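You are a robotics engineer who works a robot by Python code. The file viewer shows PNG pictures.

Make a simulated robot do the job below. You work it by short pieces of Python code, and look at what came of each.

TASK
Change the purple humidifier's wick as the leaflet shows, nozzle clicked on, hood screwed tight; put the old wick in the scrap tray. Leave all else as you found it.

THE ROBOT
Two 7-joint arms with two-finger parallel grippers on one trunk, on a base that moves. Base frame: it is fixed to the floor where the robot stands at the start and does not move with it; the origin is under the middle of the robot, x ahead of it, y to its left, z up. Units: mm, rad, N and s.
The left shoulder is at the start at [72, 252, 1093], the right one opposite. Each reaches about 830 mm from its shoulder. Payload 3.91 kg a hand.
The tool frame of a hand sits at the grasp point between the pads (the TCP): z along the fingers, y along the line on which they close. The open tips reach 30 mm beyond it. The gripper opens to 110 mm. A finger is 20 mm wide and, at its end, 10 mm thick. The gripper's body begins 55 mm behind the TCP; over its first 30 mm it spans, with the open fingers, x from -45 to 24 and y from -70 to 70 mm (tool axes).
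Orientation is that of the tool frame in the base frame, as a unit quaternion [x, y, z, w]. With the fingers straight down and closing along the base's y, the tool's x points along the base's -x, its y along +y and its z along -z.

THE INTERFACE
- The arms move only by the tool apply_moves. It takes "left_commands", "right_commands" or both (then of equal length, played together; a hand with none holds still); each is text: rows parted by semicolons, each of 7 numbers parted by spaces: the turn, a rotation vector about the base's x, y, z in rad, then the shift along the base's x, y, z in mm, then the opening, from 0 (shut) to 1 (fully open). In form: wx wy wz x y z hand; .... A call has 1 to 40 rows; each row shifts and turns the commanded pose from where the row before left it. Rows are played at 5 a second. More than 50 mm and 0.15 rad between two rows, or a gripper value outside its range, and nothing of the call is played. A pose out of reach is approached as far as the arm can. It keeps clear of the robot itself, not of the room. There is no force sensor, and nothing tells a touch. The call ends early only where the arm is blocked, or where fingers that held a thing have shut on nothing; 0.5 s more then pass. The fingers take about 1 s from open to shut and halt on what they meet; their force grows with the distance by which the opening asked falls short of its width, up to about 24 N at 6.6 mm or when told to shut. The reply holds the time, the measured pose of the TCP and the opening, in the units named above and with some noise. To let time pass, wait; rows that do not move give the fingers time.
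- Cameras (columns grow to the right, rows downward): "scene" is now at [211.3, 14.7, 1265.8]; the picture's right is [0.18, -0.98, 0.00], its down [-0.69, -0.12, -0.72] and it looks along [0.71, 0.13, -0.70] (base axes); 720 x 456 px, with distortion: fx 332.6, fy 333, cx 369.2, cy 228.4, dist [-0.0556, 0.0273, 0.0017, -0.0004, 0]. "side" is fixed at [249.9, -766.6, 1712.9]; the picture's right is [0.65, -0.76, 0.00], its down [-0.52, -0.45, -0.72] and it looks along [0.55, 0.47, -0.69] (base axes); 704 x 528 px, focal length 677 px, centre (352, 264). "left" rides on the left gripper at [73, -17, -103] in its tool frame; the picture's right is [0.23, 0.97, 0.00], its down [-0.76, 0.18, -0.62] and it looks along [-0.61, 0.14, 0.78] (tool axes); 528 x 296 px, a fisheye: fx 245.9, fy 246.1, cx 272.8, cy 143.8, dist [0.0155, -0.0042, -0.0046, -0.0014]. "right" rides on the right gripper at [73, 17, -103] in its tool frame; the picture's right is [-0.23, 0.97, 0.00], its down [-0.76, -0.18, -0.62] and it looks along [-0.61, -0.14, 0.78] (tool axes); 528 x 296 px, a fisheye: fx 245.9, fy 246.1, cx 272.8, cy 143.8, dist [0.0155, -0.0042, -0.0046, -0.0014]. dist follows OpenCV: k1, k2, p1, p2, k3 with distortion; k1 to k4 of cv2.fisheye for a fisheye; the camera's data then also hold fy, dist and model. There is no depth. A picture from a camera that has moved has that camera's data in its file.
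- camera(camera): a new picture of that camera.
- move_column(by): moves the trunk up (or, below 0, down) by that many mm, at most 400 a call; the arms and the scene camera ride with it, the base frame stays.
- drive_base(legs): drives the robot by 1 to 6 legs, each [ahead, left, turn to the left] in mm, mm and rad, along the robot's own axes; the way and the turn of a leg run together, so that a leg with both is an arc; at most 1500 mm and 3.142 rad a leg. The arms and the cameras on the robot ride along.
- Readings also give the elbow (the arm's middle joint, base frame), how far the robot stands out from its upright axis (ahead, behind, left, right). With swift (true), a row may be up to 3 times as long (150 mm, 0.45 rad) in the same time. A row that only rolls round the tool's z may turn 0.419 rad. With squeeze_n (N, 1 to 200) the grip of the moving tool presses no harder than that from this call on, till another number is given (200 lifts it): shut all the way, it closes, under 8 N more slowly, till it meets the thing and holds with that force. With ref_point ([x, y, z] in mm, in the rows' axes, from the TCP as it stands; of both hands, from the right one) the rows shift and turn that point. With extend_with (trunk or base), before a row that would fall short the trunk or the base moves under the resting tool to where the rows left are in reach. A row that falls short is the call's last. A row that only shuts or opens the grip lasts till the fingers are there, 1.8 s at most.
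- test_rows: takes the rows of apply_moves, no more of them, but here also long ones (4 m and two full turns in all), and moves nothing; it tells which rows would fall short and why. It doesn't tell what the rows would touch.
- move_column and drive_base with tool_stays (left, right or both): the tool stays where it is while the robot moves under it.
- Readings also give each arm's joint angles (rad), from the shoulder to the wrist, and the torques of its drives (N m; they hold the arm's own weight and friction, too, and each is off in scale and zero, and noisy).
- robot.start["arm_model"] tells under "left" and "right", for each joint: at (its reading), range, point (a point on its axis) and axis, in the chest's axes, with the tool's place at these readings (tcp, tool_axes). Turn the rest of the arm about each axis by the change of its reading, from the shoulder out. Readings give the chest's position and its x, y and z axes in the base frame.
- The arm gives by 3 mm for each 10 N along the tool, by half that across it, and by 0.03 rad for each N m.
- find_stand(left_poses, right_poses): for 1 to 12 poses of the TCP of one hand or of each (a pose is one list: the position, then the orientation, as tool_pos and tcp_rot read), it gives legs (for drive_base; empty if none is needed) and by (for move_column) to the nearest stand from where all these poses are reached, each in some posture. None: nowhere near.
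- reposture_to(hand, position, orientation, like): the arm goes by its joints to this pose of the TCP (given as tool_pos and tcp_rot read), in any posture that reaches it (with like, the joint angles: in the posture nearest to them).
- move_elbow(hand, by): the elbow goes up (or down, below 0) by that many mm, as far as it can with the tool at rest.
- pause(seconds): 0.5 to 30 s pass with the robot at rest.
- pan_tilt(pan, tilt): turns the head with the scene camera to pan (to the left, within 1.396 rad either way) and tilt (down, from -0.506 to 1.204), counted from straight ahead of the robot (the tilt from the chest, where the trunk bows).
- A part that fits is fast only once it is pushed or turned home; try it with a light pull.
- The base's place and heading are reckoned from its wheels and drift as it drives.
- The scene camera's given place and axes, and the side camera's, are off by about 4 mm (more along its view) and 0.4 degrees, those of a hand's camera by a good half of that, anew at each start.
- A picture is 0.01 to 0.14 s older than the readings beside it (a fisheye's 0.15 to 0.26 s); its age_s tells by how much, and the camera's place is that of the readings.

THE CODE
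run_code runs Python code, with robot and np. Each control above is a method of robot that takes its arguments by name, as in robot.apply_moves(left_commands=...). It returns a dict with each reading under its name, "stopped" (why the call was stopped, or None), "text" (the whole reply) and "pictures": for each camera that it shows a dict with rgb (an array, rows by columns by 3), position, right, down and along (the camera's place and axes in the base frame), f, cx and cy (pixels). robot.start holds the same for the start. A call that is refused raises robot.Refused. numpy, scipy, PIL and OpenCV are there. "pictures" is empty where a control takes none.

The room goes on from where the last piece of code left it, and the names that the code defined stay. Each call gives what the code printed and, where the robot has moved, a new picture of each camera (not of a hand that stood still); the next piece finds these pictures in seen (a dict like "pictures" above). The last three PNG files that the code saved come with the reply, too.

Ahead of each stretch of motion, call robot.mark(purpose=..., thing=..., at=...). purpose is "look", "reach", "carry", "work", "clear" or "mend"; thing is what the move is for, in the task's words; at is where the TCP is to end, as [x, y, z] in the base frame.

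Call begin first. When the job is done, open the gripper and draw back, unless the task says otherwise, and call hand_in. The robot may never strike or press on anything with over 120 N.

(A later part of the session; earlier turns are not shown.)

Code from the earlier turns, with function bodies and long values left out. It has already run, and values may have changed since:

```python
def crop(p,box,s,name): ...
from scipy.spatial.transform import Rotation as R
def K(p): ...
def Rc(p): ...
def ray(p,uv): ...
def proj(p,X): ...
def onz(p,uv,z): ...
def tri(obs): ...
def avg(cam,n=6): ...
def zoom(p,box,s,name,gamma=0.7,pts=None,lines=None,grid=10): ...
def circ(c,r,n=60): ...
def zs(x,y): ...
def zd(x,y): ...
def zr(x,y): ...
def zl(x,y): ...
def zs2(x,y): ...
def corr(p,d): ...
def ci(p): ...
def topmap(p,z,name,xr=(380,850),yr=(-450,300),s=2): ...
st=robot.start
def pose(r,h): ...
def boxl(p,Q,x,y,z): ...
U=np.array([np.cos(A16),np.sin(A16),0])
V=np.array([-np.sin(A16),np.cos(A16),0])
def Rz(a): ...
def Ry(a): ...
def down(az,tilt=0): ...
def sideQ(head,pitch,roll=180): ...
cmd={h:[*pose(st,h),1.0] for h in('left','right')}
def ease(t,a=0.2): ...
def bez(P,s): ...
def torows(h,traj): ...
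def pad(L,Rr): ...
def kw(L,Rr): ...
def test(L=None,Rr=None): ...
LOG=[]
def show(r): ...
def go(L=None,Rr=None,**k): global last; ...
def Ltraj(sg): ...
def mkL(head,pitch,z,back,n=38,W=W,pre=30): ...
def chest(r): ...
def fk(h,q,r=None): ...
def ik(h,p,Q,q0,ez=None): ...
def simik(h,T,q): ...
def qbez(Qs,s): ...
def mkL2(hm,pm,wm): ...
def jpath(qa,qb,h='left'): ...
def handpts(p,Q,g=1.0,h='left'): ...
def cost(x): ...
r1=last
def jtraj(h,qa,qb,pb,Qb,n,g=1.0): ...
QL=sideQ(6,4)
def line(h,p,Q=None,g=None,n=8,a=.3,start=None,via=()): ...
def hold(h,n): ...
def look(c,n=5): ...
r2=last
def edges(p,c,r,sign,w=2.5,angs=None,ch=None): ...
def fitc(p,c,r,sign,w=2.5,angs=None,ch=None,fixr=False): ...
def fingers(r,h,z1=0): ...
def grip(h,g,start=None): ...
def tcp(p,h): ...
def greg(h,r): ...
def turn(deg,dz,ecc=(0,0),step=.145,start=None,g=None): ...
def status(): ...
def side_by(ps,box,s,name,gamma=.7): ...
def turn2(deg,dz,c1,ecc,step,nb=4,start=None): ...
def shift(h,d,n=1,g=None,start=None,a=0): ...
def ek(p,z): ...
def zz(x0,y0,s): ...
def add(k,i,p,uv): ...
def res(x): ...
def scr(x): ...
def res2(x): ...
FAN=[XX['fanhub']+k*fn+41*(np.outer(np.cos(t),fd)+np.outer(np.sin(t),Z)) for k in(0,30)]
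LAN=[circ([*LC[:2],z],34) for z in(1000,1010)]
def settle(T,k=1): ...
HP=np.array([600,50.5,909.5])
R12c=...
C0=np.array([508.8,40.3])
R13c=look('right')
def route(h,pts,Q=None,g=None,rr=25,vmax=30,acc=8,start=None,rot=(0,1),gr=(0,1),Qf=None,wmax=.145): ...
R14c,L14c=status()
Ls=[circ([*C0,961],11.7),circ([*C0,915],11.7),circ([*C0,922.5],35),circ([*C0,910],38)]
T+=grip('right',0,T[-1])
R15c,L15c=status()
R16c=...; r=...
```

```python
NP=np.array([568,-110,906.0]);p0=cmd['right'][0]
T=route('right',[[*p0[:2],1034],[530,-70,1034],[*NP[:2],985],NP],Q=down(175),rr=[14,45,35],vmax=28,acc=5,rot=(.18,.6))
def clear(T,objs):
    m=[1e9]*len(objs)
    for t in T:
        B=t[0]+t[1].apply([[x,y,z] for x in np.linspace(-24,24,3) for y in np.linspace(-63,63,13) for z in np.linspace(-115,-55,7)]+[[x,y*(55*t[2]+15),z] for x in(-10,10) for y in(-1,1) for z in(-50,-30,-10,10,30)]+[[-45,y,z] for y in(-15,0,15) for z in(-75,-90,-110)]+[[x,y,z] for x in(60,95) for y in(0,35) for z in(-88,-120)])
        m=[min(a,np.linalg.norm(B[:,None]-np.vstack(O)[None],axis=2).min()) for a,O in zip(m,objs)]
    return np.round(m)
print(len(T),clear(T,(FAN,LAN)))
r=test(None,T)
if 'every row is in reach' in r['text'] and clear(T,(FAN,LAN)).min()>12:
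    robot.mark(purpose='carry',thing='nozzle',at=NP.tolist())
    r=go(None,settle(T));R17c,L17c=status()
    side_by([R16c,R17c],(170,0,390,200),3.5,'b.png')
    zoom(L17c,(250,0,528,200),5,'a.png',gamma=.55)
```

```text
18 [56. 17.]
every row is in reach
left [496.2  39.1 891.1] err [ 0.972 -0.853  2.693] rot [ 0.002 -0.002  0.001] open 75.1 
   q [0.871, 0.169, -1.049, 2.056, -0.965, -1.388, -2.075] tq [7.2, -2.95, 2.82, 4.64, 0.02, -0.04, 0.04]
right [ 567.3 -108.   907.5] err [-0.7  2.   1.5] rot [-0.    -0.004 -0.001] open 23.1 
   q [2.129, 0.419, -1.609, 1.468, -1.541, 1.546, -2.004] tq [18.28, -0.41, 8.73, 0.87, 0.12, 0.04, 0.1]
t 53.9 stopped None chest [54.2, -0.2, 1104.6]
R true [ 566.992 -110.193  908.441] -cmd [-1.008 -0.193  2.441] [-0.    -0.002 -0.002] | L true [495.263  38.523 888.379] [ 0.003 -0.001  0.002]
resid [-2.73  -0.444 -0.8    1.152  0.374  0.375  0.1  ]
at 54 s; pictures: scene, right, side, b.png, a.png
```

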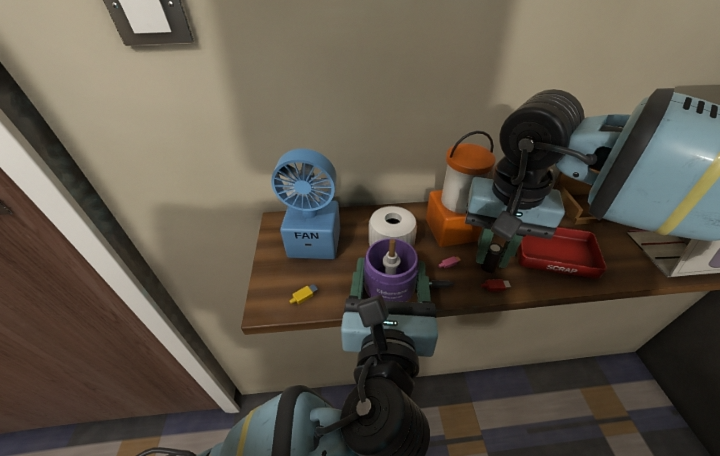

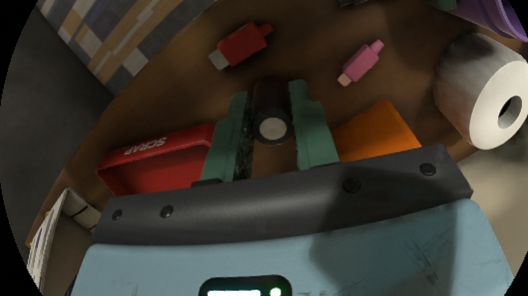

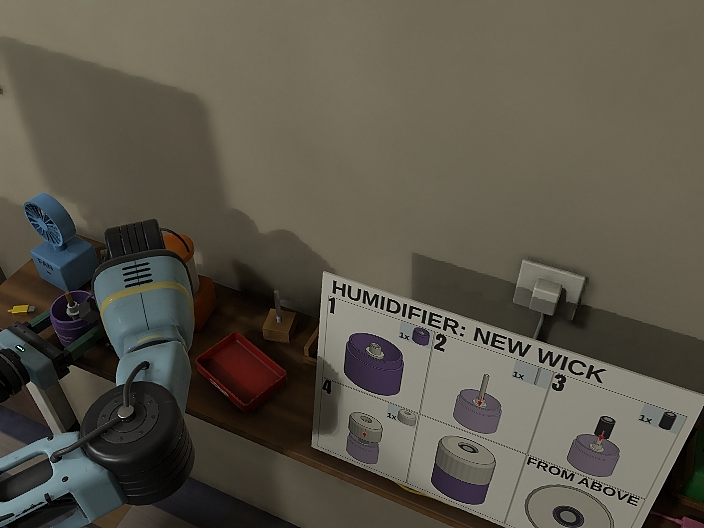

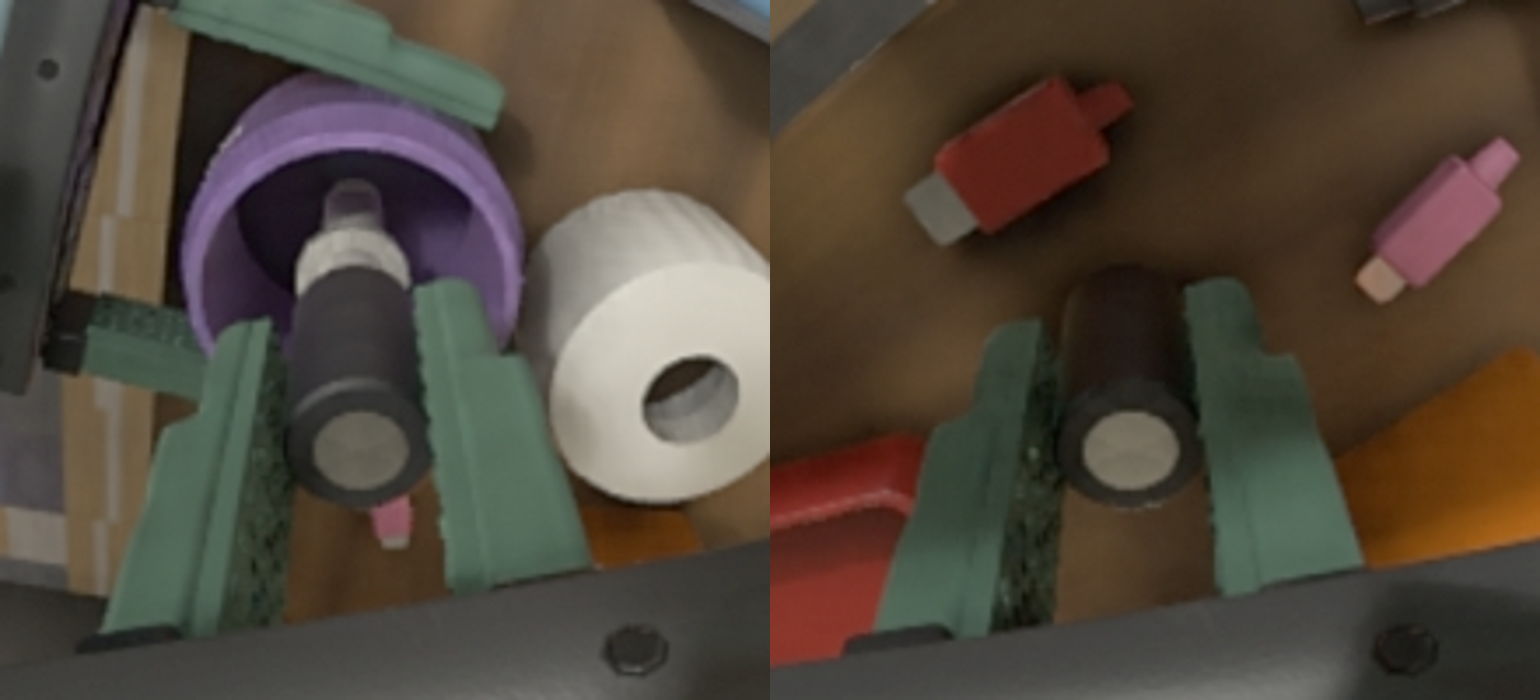

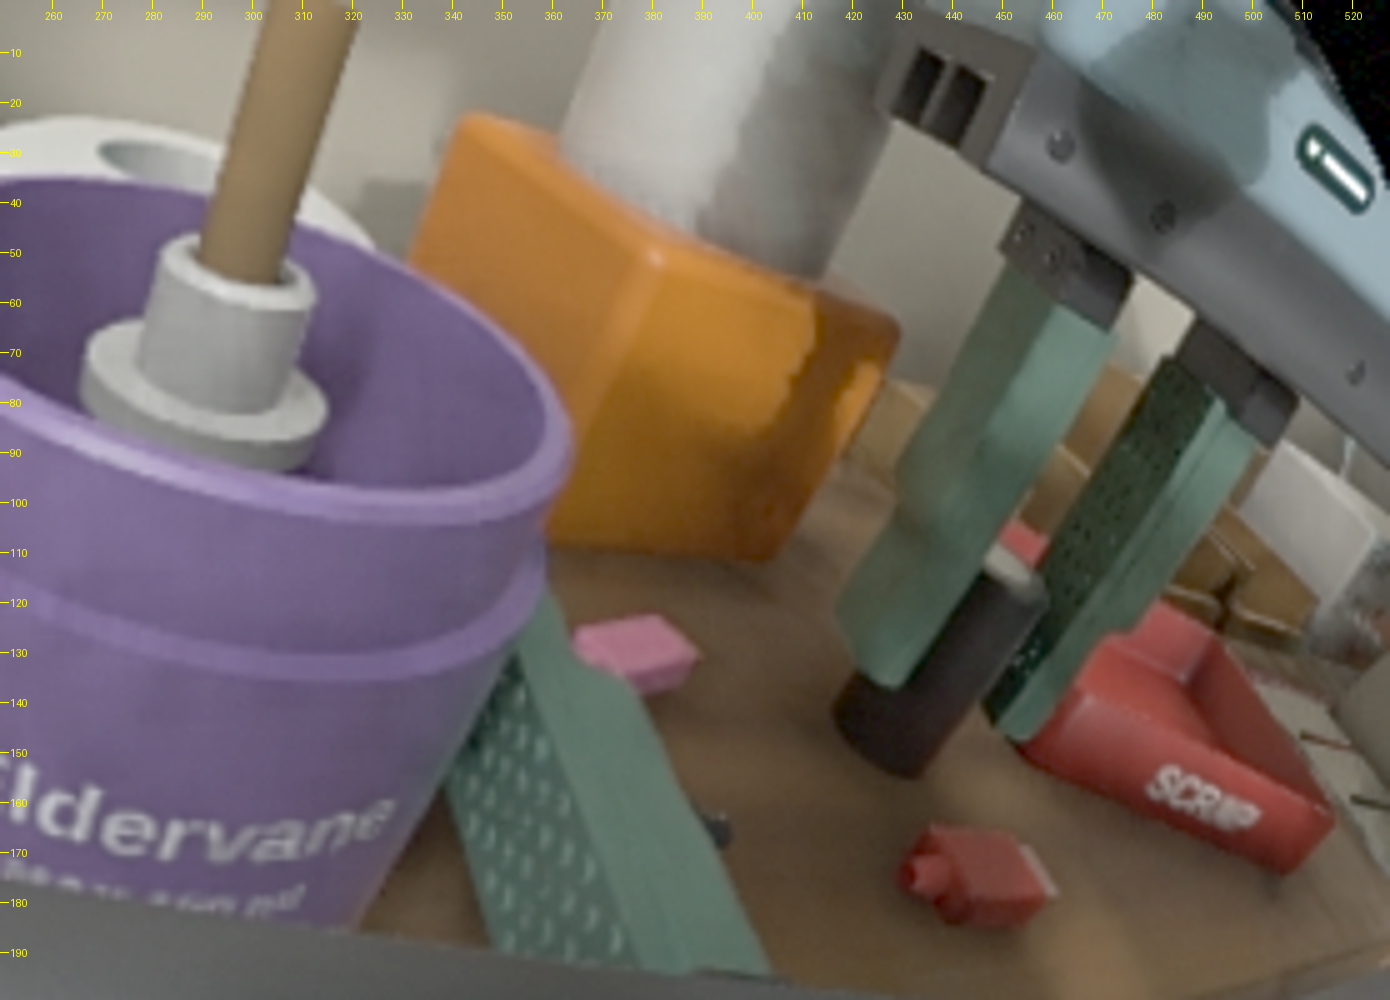

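```python
S17c,D17c=look('scene',8),look('side',8);L17c=look('left',8)
C1=np.array([508.6,39.3])
Ls=[circ([*C1,957],4),circ([*C1,927],7.3),circ([*C1,915],12),circ([*C1,922.5],35)]
TRC=np.array([[660.7,-162.7],[582.3,-158.9],onz(D17c,zd(830,982),881)[:2],onz(D17c,zd(1033,812),881)[:2]]);print(TRC)
TRAY=[np.c_[np.r_[TRC,TRC[:1]],np.full(5,881.)]]
zoom(S17c,(355,215,430,300),11,'a.png',lines=Ls,gamma=.55)
zoom(D17c,(30,270,300,420),5.5,'b.png',lines=Ls+TRAY,gamma=.55)
zoom(L17c,(250,0,350,110),10,'c.png',lines=Ls+[circ([*C1,927],4),circ([*C1,940],4),circ([*C1,948],4)],gamma=.55)
```

```text
[[ 660.7   -162.7  ]
 [ 582.3   -158.9  ]
 [ 575.656 -279.788]
 [ 657.784 -281.049]]
at 54 s; pictures: a.png, b.png, c.png
```

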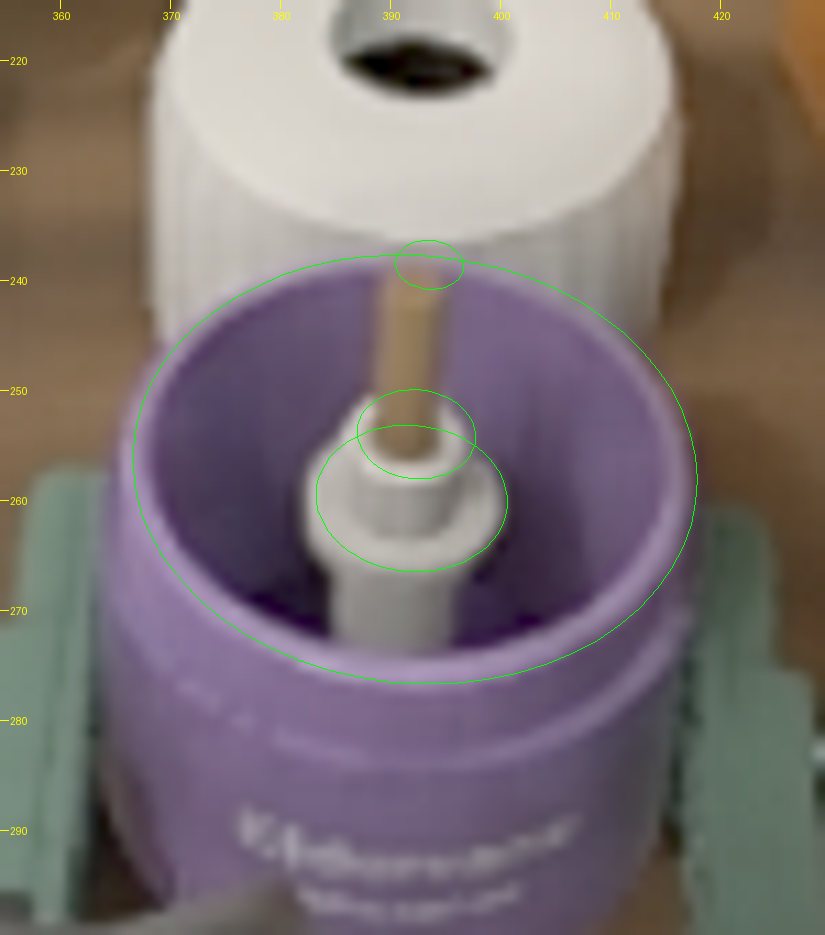

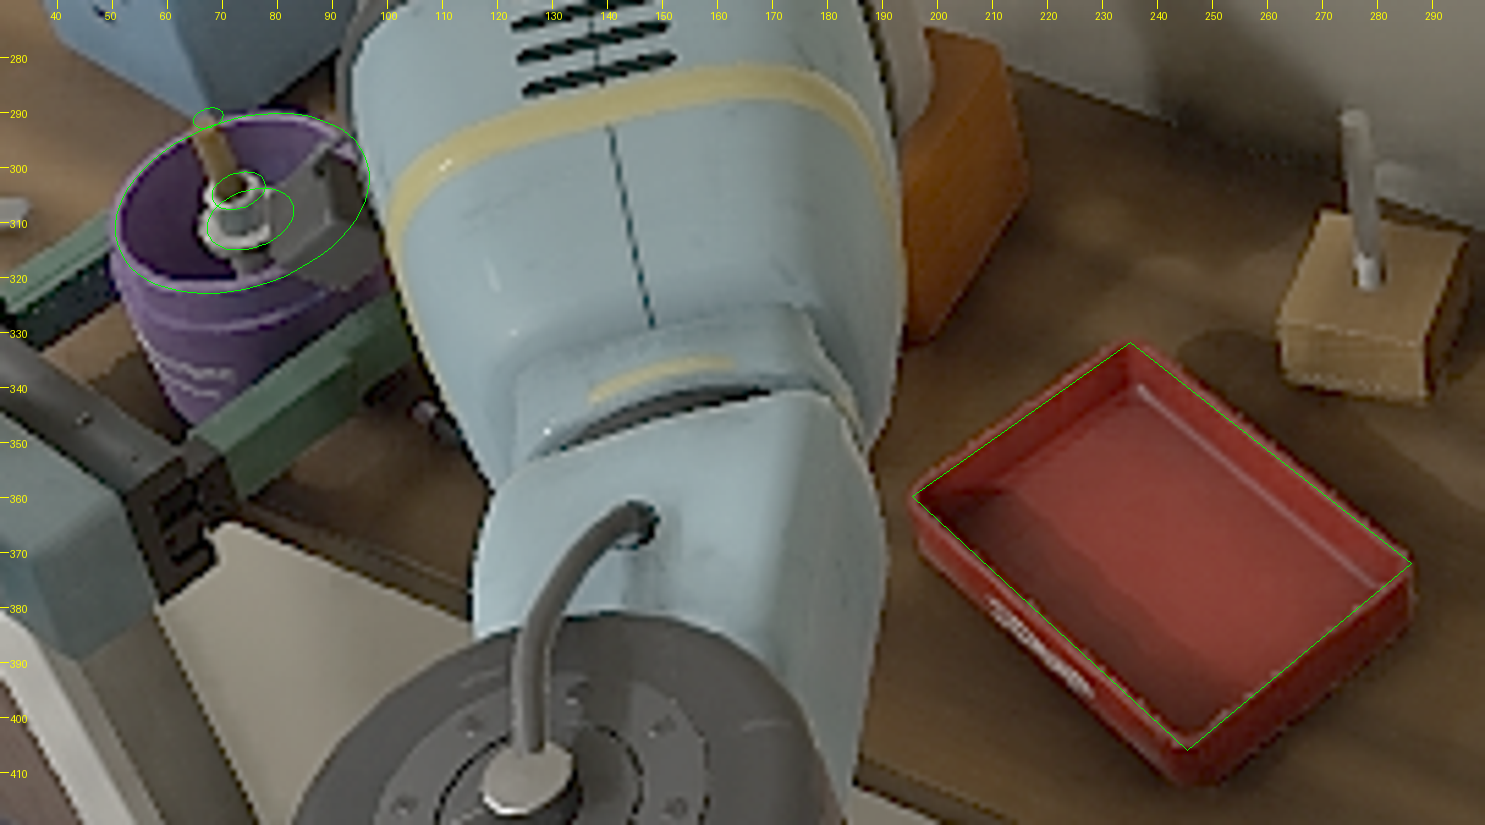

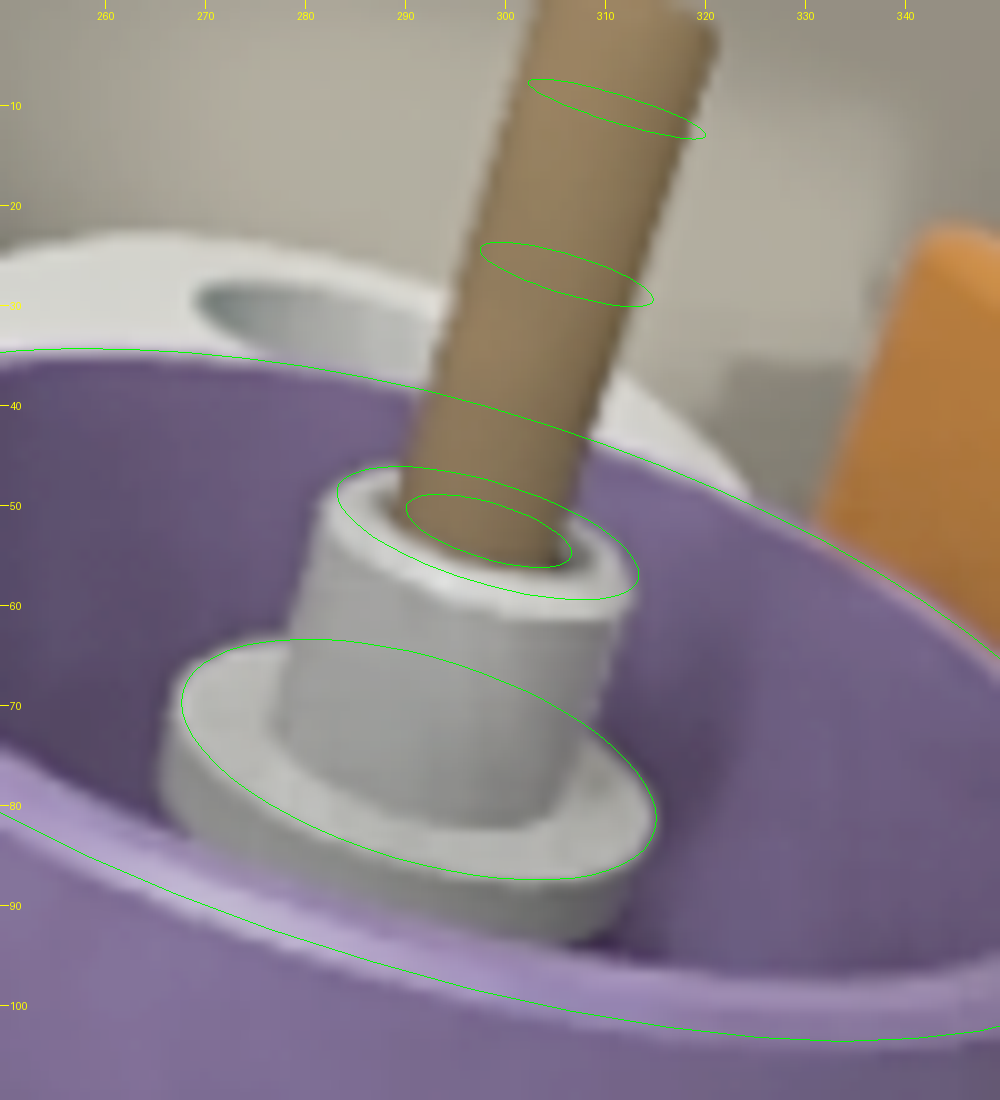

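```python
C1=np.array([508.5,39.6]);GZ=22.
def gpose(c,Q): return np.array(c,float)-Q.apply([0,0,GZ])
LEAF0=onz(D17c,np.array([312,447.]),857.5);print(LEAF0)
# leaflet's left edge lies in the plane v=const
d=ray(D17c,np.array([323.5,271]));LEAF1=D17c['position']+d*((LEAF0-D17c['position'])@V)/(d@V);print(LEAF1,LEAF1@U)
LEAF=[np.array([LEAF0+(LEAF1-LEAF0)*s-k*V for s in np.linspace(0,1,30)]) for k in(0,20,40,80,120)]
LCAM=[tcp(L17c,'left')[0]+QL.apply([[x,y,z] for x in(55,75,98) for y in(-38,-20,0) for z in(-88,-105,-130)])]
for az,tl in((130,30),(115,30),(105,30)):
    Qg=down(az,tl);pg=gpose([*C1,943],Qg)
    s0=(cmd['right'][0],cmd['right'][1],.33)
    T=route('right',[[*NP[:2],975],[530,-60,1015],pg+[0,0,48],pg],Q=Qg,g=.25,rr=[25,35,25],vmax=30,acc=7,rot=(.25,.88),start=s0)
    print(az,tl,len(T),clear(T,(FAN,LAN,LCAM)));test(None,T)
    Ql=down(58,-50);wd=(Ql*Qg.inv()).apply([0,0,-1]);cg=np.array([*(TRC.mean(0)-wd[:2]*30),878]);pl=gpose(cg,Ql)
    print('ends',cg-9.5*wd,cg+81*wd)
    T2=route('right',[pg+[0,0,85],[520,-120,1045],[*pl[:2],980],pl],Q=Ql,rr=[12,60,50],vmax=35,acc=7,rot=(.2,.8),start=(pg,Qg,.07))
    print(len(T2),clear(T2,(FAN,LAN,LCAM,LEAF)));test(None,T[2::3]+[T[-1]]+T2[1::2]+[T2[-1]])
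print(pl+Ql.apply([[x,y,z] for x in(-10,) for y in(-20,20) for z in(30,10,0)]))
```

```text
[ 599.738 -388.706  857.5  ]
[ 653.522 -373.08  1158.493] 523.4866075923064
130 30 16 [40. 17. 12.]
every row is in reach
ends [ 598.496 -253.598  879.65 ] [ 645.725 -178.016  863.934]
25 [41. 75. 14. 20.]
every row is in reach
115 30 17 [25. 17. 17.]
every row is in reach
ends [ 598.496 -253.598  879.65 ] [ 645.725 -178.016  863.934]
24 [25. 76. 18. 20.]
every row is in reach
105 30 18 [20. 17. 26.]
right hand would fall short: row 15 (row 15: the arm would meet the robot's body; short by 18.0 mm and 0.052 rad; another posture of the arm reaches the last pose; with extend_with the robot looks for a place from which the rows are in reach)
ends [ 598.496 -253.598  879.65 ] [ 645.725 -178.016  863.934]
23 [22. 76. 27. 20.]
right hand would fall short: row 5, 9 (row 5: the arm would meet the robot's body; short by 18.0 mm and 0.105 rad; another posture of the arm reaches the last pose; with extend_with the robot looks for a place from which the rows are in reach)
[[ 586.334 -235.32   865.197]
 [ 578.216 -248.313  878.053]
 [ 574.156 -254.809  884.481]
 [ 620.256 -256.517  865.197]
 [ 612.137 -269.509  878.053]
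 [ 608.078 -276.006  884.481]]
at 54 s; pictures: scene, side
```

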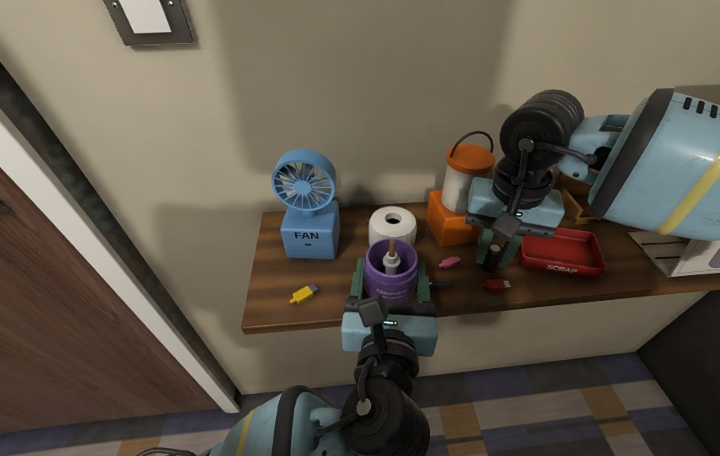

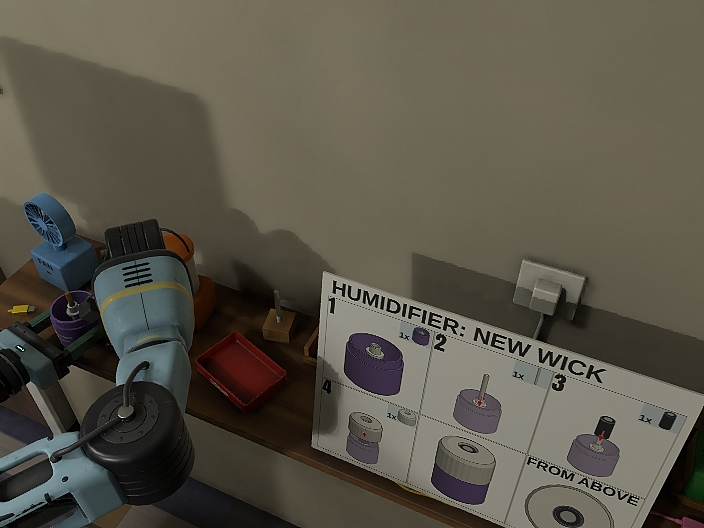

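```python
robot.mark(purpose='clear',thing='nozzle',at=NP.tolist())
NOZ_DOWN=list(cmd['right'])
r=go(None,settle(grip('right',.34)));R18c=look('right');print(tcp(R18c,'right')[0])
Qg=down(116,29);pg=gpose([*C1,943.5],Qg)
T=route('right',[[*NP[:2],975],[530,-60,1015],pg+[0,0,48],pg],Q=Qg,g=.25,rr=[25,35,25],vmax=30,acc=5,rot=(.25,.88),gr=(.3,.8))
r=test(None,T)
if 'every row is in reach' in r['text']:
    robot.mark(purpose='reach',thing='old wick',at=pg.round().tolist())
    r=go(None,settle(T));R19c,L19c=status()
    def fing(p,g):
        P_,Q_=tcp(p,'right');w=g/2
        return boxl(P_,Q_,(-10,10),(w,w+10),(30,8))+boxl(P_,Q_,(-10,10),(-w,-w-10),(30,8))
    Ls=[circ([*C1,952.5],4),circ([*C1,927],7.3),circ([*C1,915],12),circ([*C1,922.5],35)]+fing(R19c,r['right_opening'])
    zoom(R19c,(190,0,360,160),7,'a.png',lines=Ls,gamma=.55)
    zoom(L19c,(220,0,400,130),7,'b.png',lines=Ls,gamma=.55)
    side_by([R17c,R18c],(170,0,390,200),3.5,'c.png')
```

```text
left [496.2  39.  891.1] err [ 0.972 -0.953  2.693] rot [ 0.004 -0.002 -0.   ] open 75.1 
   q [0.871, 0.169, -1.049, 2.056, -0.965, -1.389, -2.077] tq [7.37, -3.12, 2.88, 4.74, -0.03, 0.02, 0.07]
right [ 567.1 -108.5  905.7] err [-0.9  1.5 -0.3] rot [-0.    -0.004 -0.001] open 38.0 
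   q [2.128, 0.419, -1.609, 1.471, -1.543, 1.545, -2.004] tq [20.92, -0.83, 9.6, 0.32, 0.15, 0.2, 0.12]
t 54.7 stopped None chest [54.4, -0.2, 1104.5]
[ 567.063 -109.749  906.065]
every row is in reach
left [495.9  39.  891. ] err [ 0.672 -0.953  2.593] rot [ 0.004 -0.002  0.003] open 75.1 
   q [0.873, 0.168, -1.047, 2.059, -0.965, -1.391, -2.082] tq [7.2, -2.72, 2.96, 4.8, -0.15, 0.12, 0.14]
right [503.3  49.  963.9] err [-0.524 -0.186  1.158] rot [-0.     0.001 -0.   ] open 28.2 
   q [2.382, -0.187, -1.806, 1.274, -1.511, 1.801, -0.637] tq [18.53, 3.17, 8.29, -1.77, -0.2, 0.41, 0.16]
t 59.1 stopped None chest [55.7, -0.0, 1102.8]
R true [504.216  47.385 964.55 ] -cmd [ 0.392 -1.801  1.809] [-0.003  0.001 -0.001] | L true [494.115  40.155 888.717] [ 0.001 -0.     0.004]
resid [-26.392  15.515  58.348 -10.384  35.714 -50.013   0.169]
at 59 s; pictures: scene, right, side, a.png, b.png, c.png
```

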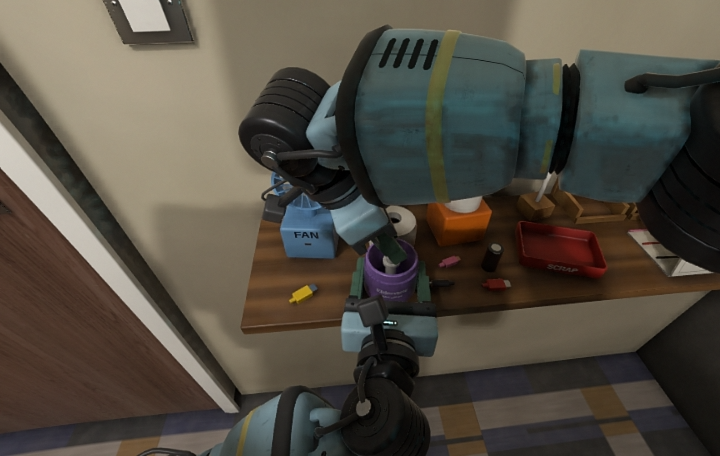

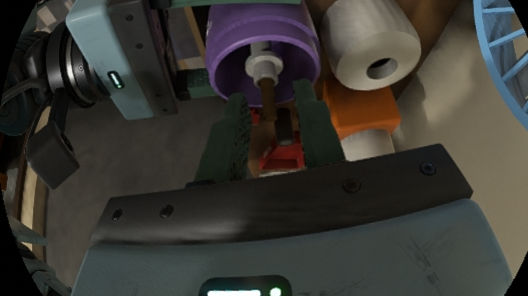

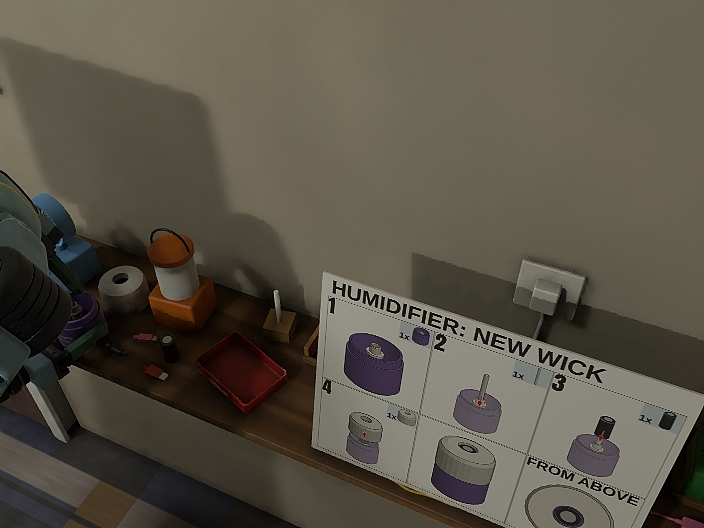

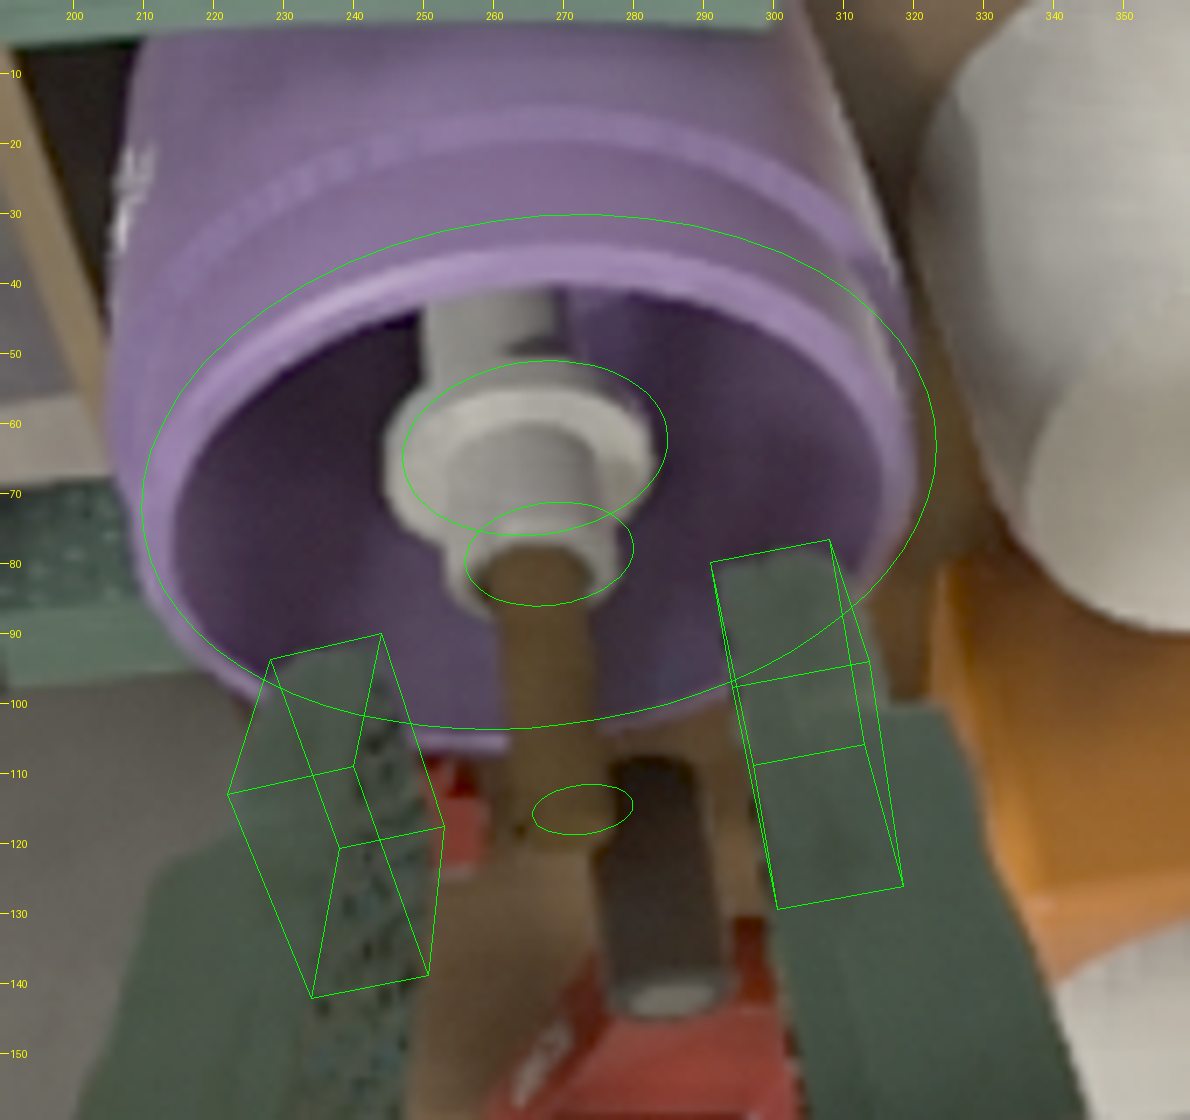

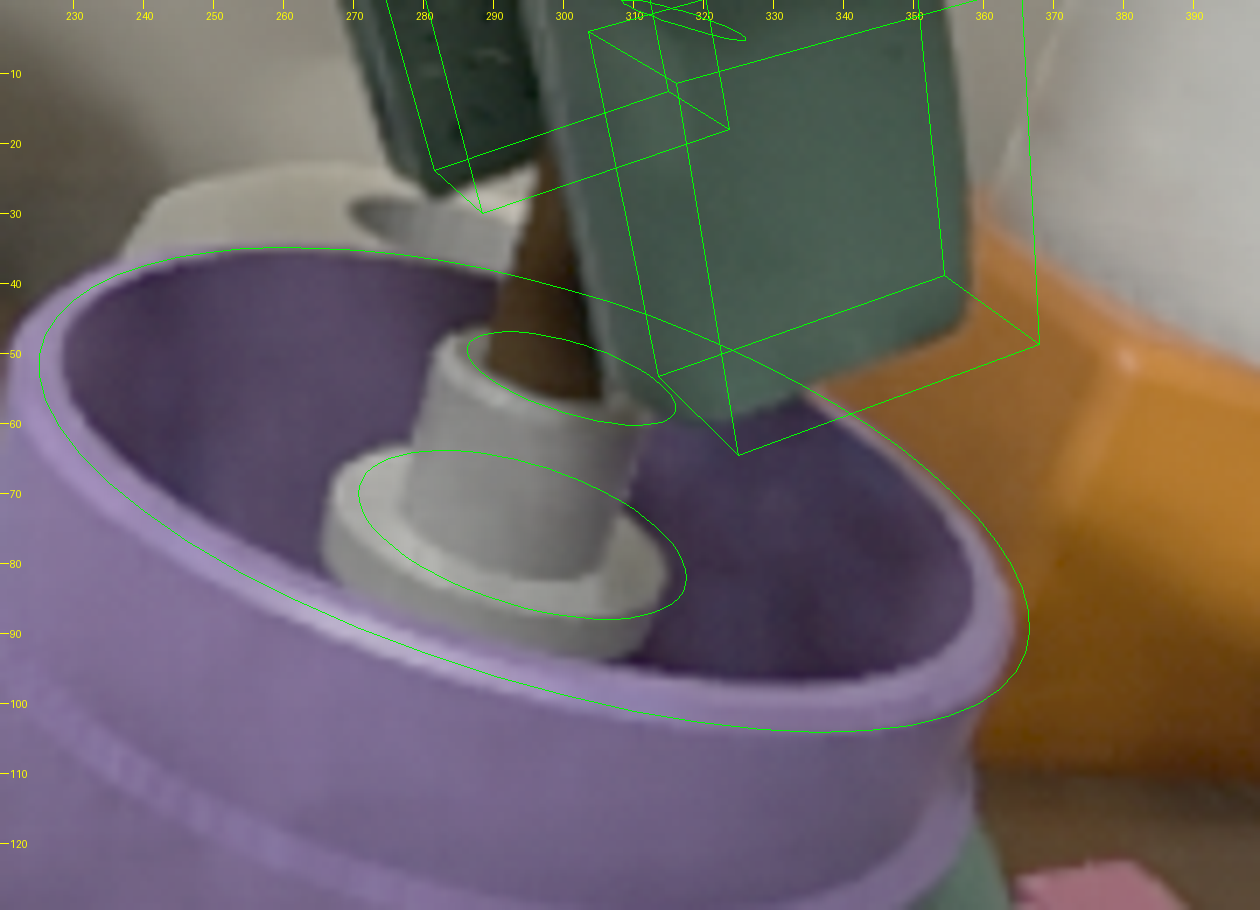

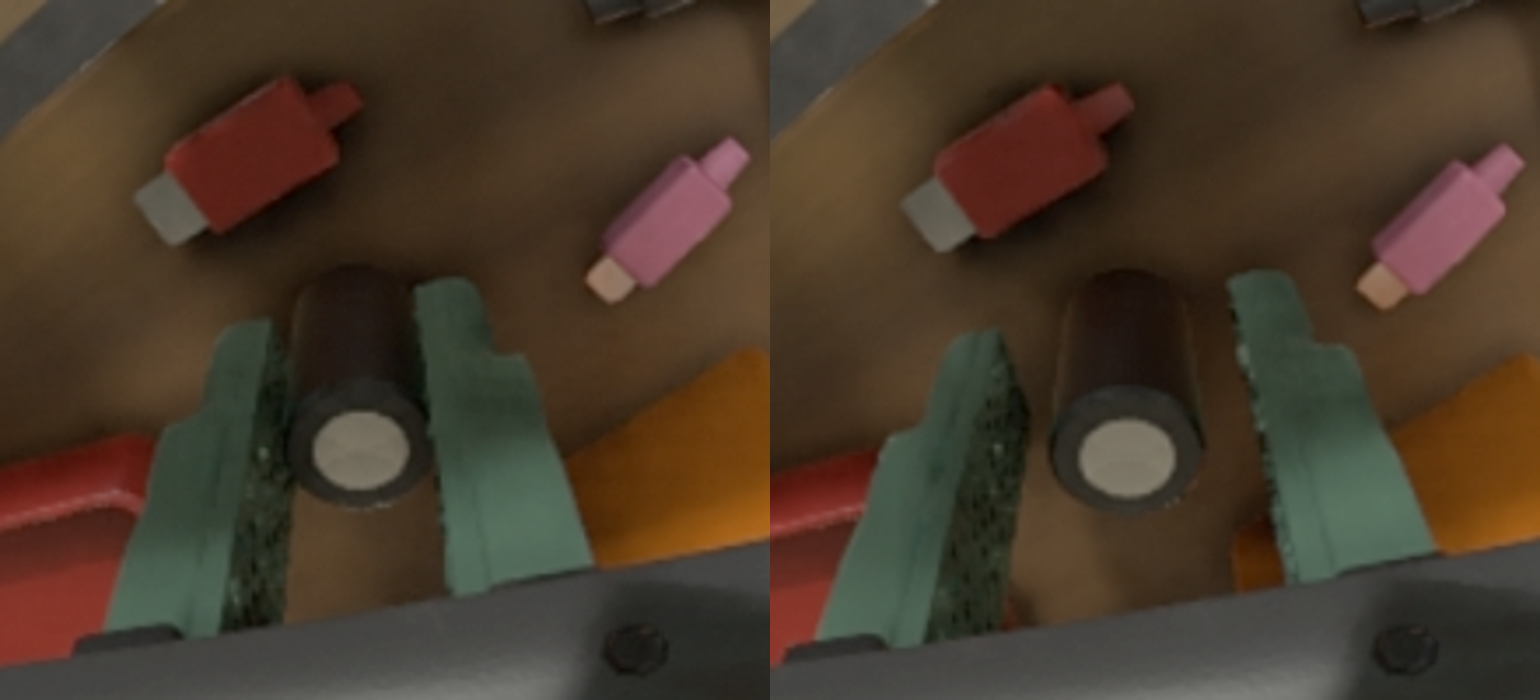

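```python
A=np.vstack([greg('right',r) for r in(st,r1,r2,LOG[-1],LOG[-2])]);b=np.concatenate([r['right_joint torques'] for r in(st,r1,r2,LOG[-1],LOG[-2])])
mg=np.linalg.lstsq(A,b,rcond=None)[0];print(mg,(b-A@mg).reshape(-1,7))
robot.mark(purpose='reach',thing='old wick',at=[502,49,962])
T=shift('right',[-1.6,-.5,-1],g=.18);T+=grip('right',0,T[-1])
r=go(None,settle(T,2),squeeze_n=12);R20c,L20c=status();WICK_IN=list(cmd['right'])
if 4<r['right_opening']<9.5:
    robot.mark(purpose='work',thing='old wick',at=[502,49,1036])
    r=go(None,settle(route('right',[cmd['right'][0]+[0,0,74]],vmax=14,acc=4)));R21c,L21c=status()
    side_by([L20c,L21c],(220,0,400,130),4.3,'a.png');side_by([R20c,R21c],(190,0,360,160),4.5,'b.png')
```

```text
[25.332 21.334  4.206] [[-0.3   -0.911  0.979  1.109  0.189  0.069  0.06 ]
 [-0.049 -1.166  0.629  1.119  0.049  0.209  0.04 ]
 [-0.599 -0.685  0.794  0.813  0.089  0.149  0.17 ]
 [ 0.489 -0.118  0.533  0.986  0.023  0.097  0.16 ]
 [ 0.276 -0.859  0.345  0.578  0.153  0.202  0.12 ]]
left [495.9  39.  891. ] err [ 0.672 -0.953  2.593] rot [ 0.004 -0.002  0.003] open 75.1 
   q [0.873, 0.168, -1.047, 2.059, -0.965, -1.391, -2.08] tq [7.29, -2.84, 2.99, 4.49, -0.09, 0.09, 0.08]
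right [501.6  48.5 963.6] err [-0.624 -0.186  1.858] rot [-0.001 -0.003  0.001] open 7.0 
   q [2.382, -0.185, -1.806, 1.281, -1.513, 1.801, -0.63] tq [18.3, 2.0, 8.42, -1.63, -0.16, 0.41, 0.11]
t 60.8 stopped None chest [55.7, -0.0, 1102.8]
R true [503.289  47.723 964.085] -cmd [ 1.064 -0.964  2.343] [-0.002 -0.001  0.   ] | L true [494.124  40.153 888.729] [ 0.001 -0.     0.004]
resid [ 0.282 -1.281  0.643  1.118  0.064  0.095  0.11 ]
left [495.5  39.7 890.2] err [ 0.272 -0.253  1.793] rot [ 0.004 -0.002  0.003] open 75.1 
   q [0.873, 0.168, -1.047, 2.061, -0.965, -1.393, -2.084] tq [7.23, -3.07, 3.06, 4.46, 0.04, 0.29, 0.13]
right [ 501.4   48.4 1036.2] err [-0.824 -0.286  0.458] rot [-0.001 -0.001  0.   ] open 7.0 
   q [2.416, -0.175, -1.621, 1.227, -1.56, 1.981, -0.696] tq [17.69, 2.49, 8.48, -1.34, -0.22, 0.51, 0.24]
t 62.9 stopped None chest [54.2, 0.7, 1101.5]
R true [ 501.603   47.887 1038.374] -cmd [-0.621 -0.799  2.633] [-0.001 -0.001 -0.003] | L true [493.932  40.456 888.731] [ 0.001 -0.     0.005]
resid [-0.181 -1.148  0.641  1.082  0.009  0.212  0.24 ]
at 63 s; pictures: scene, right, side, a.png, b.png
```

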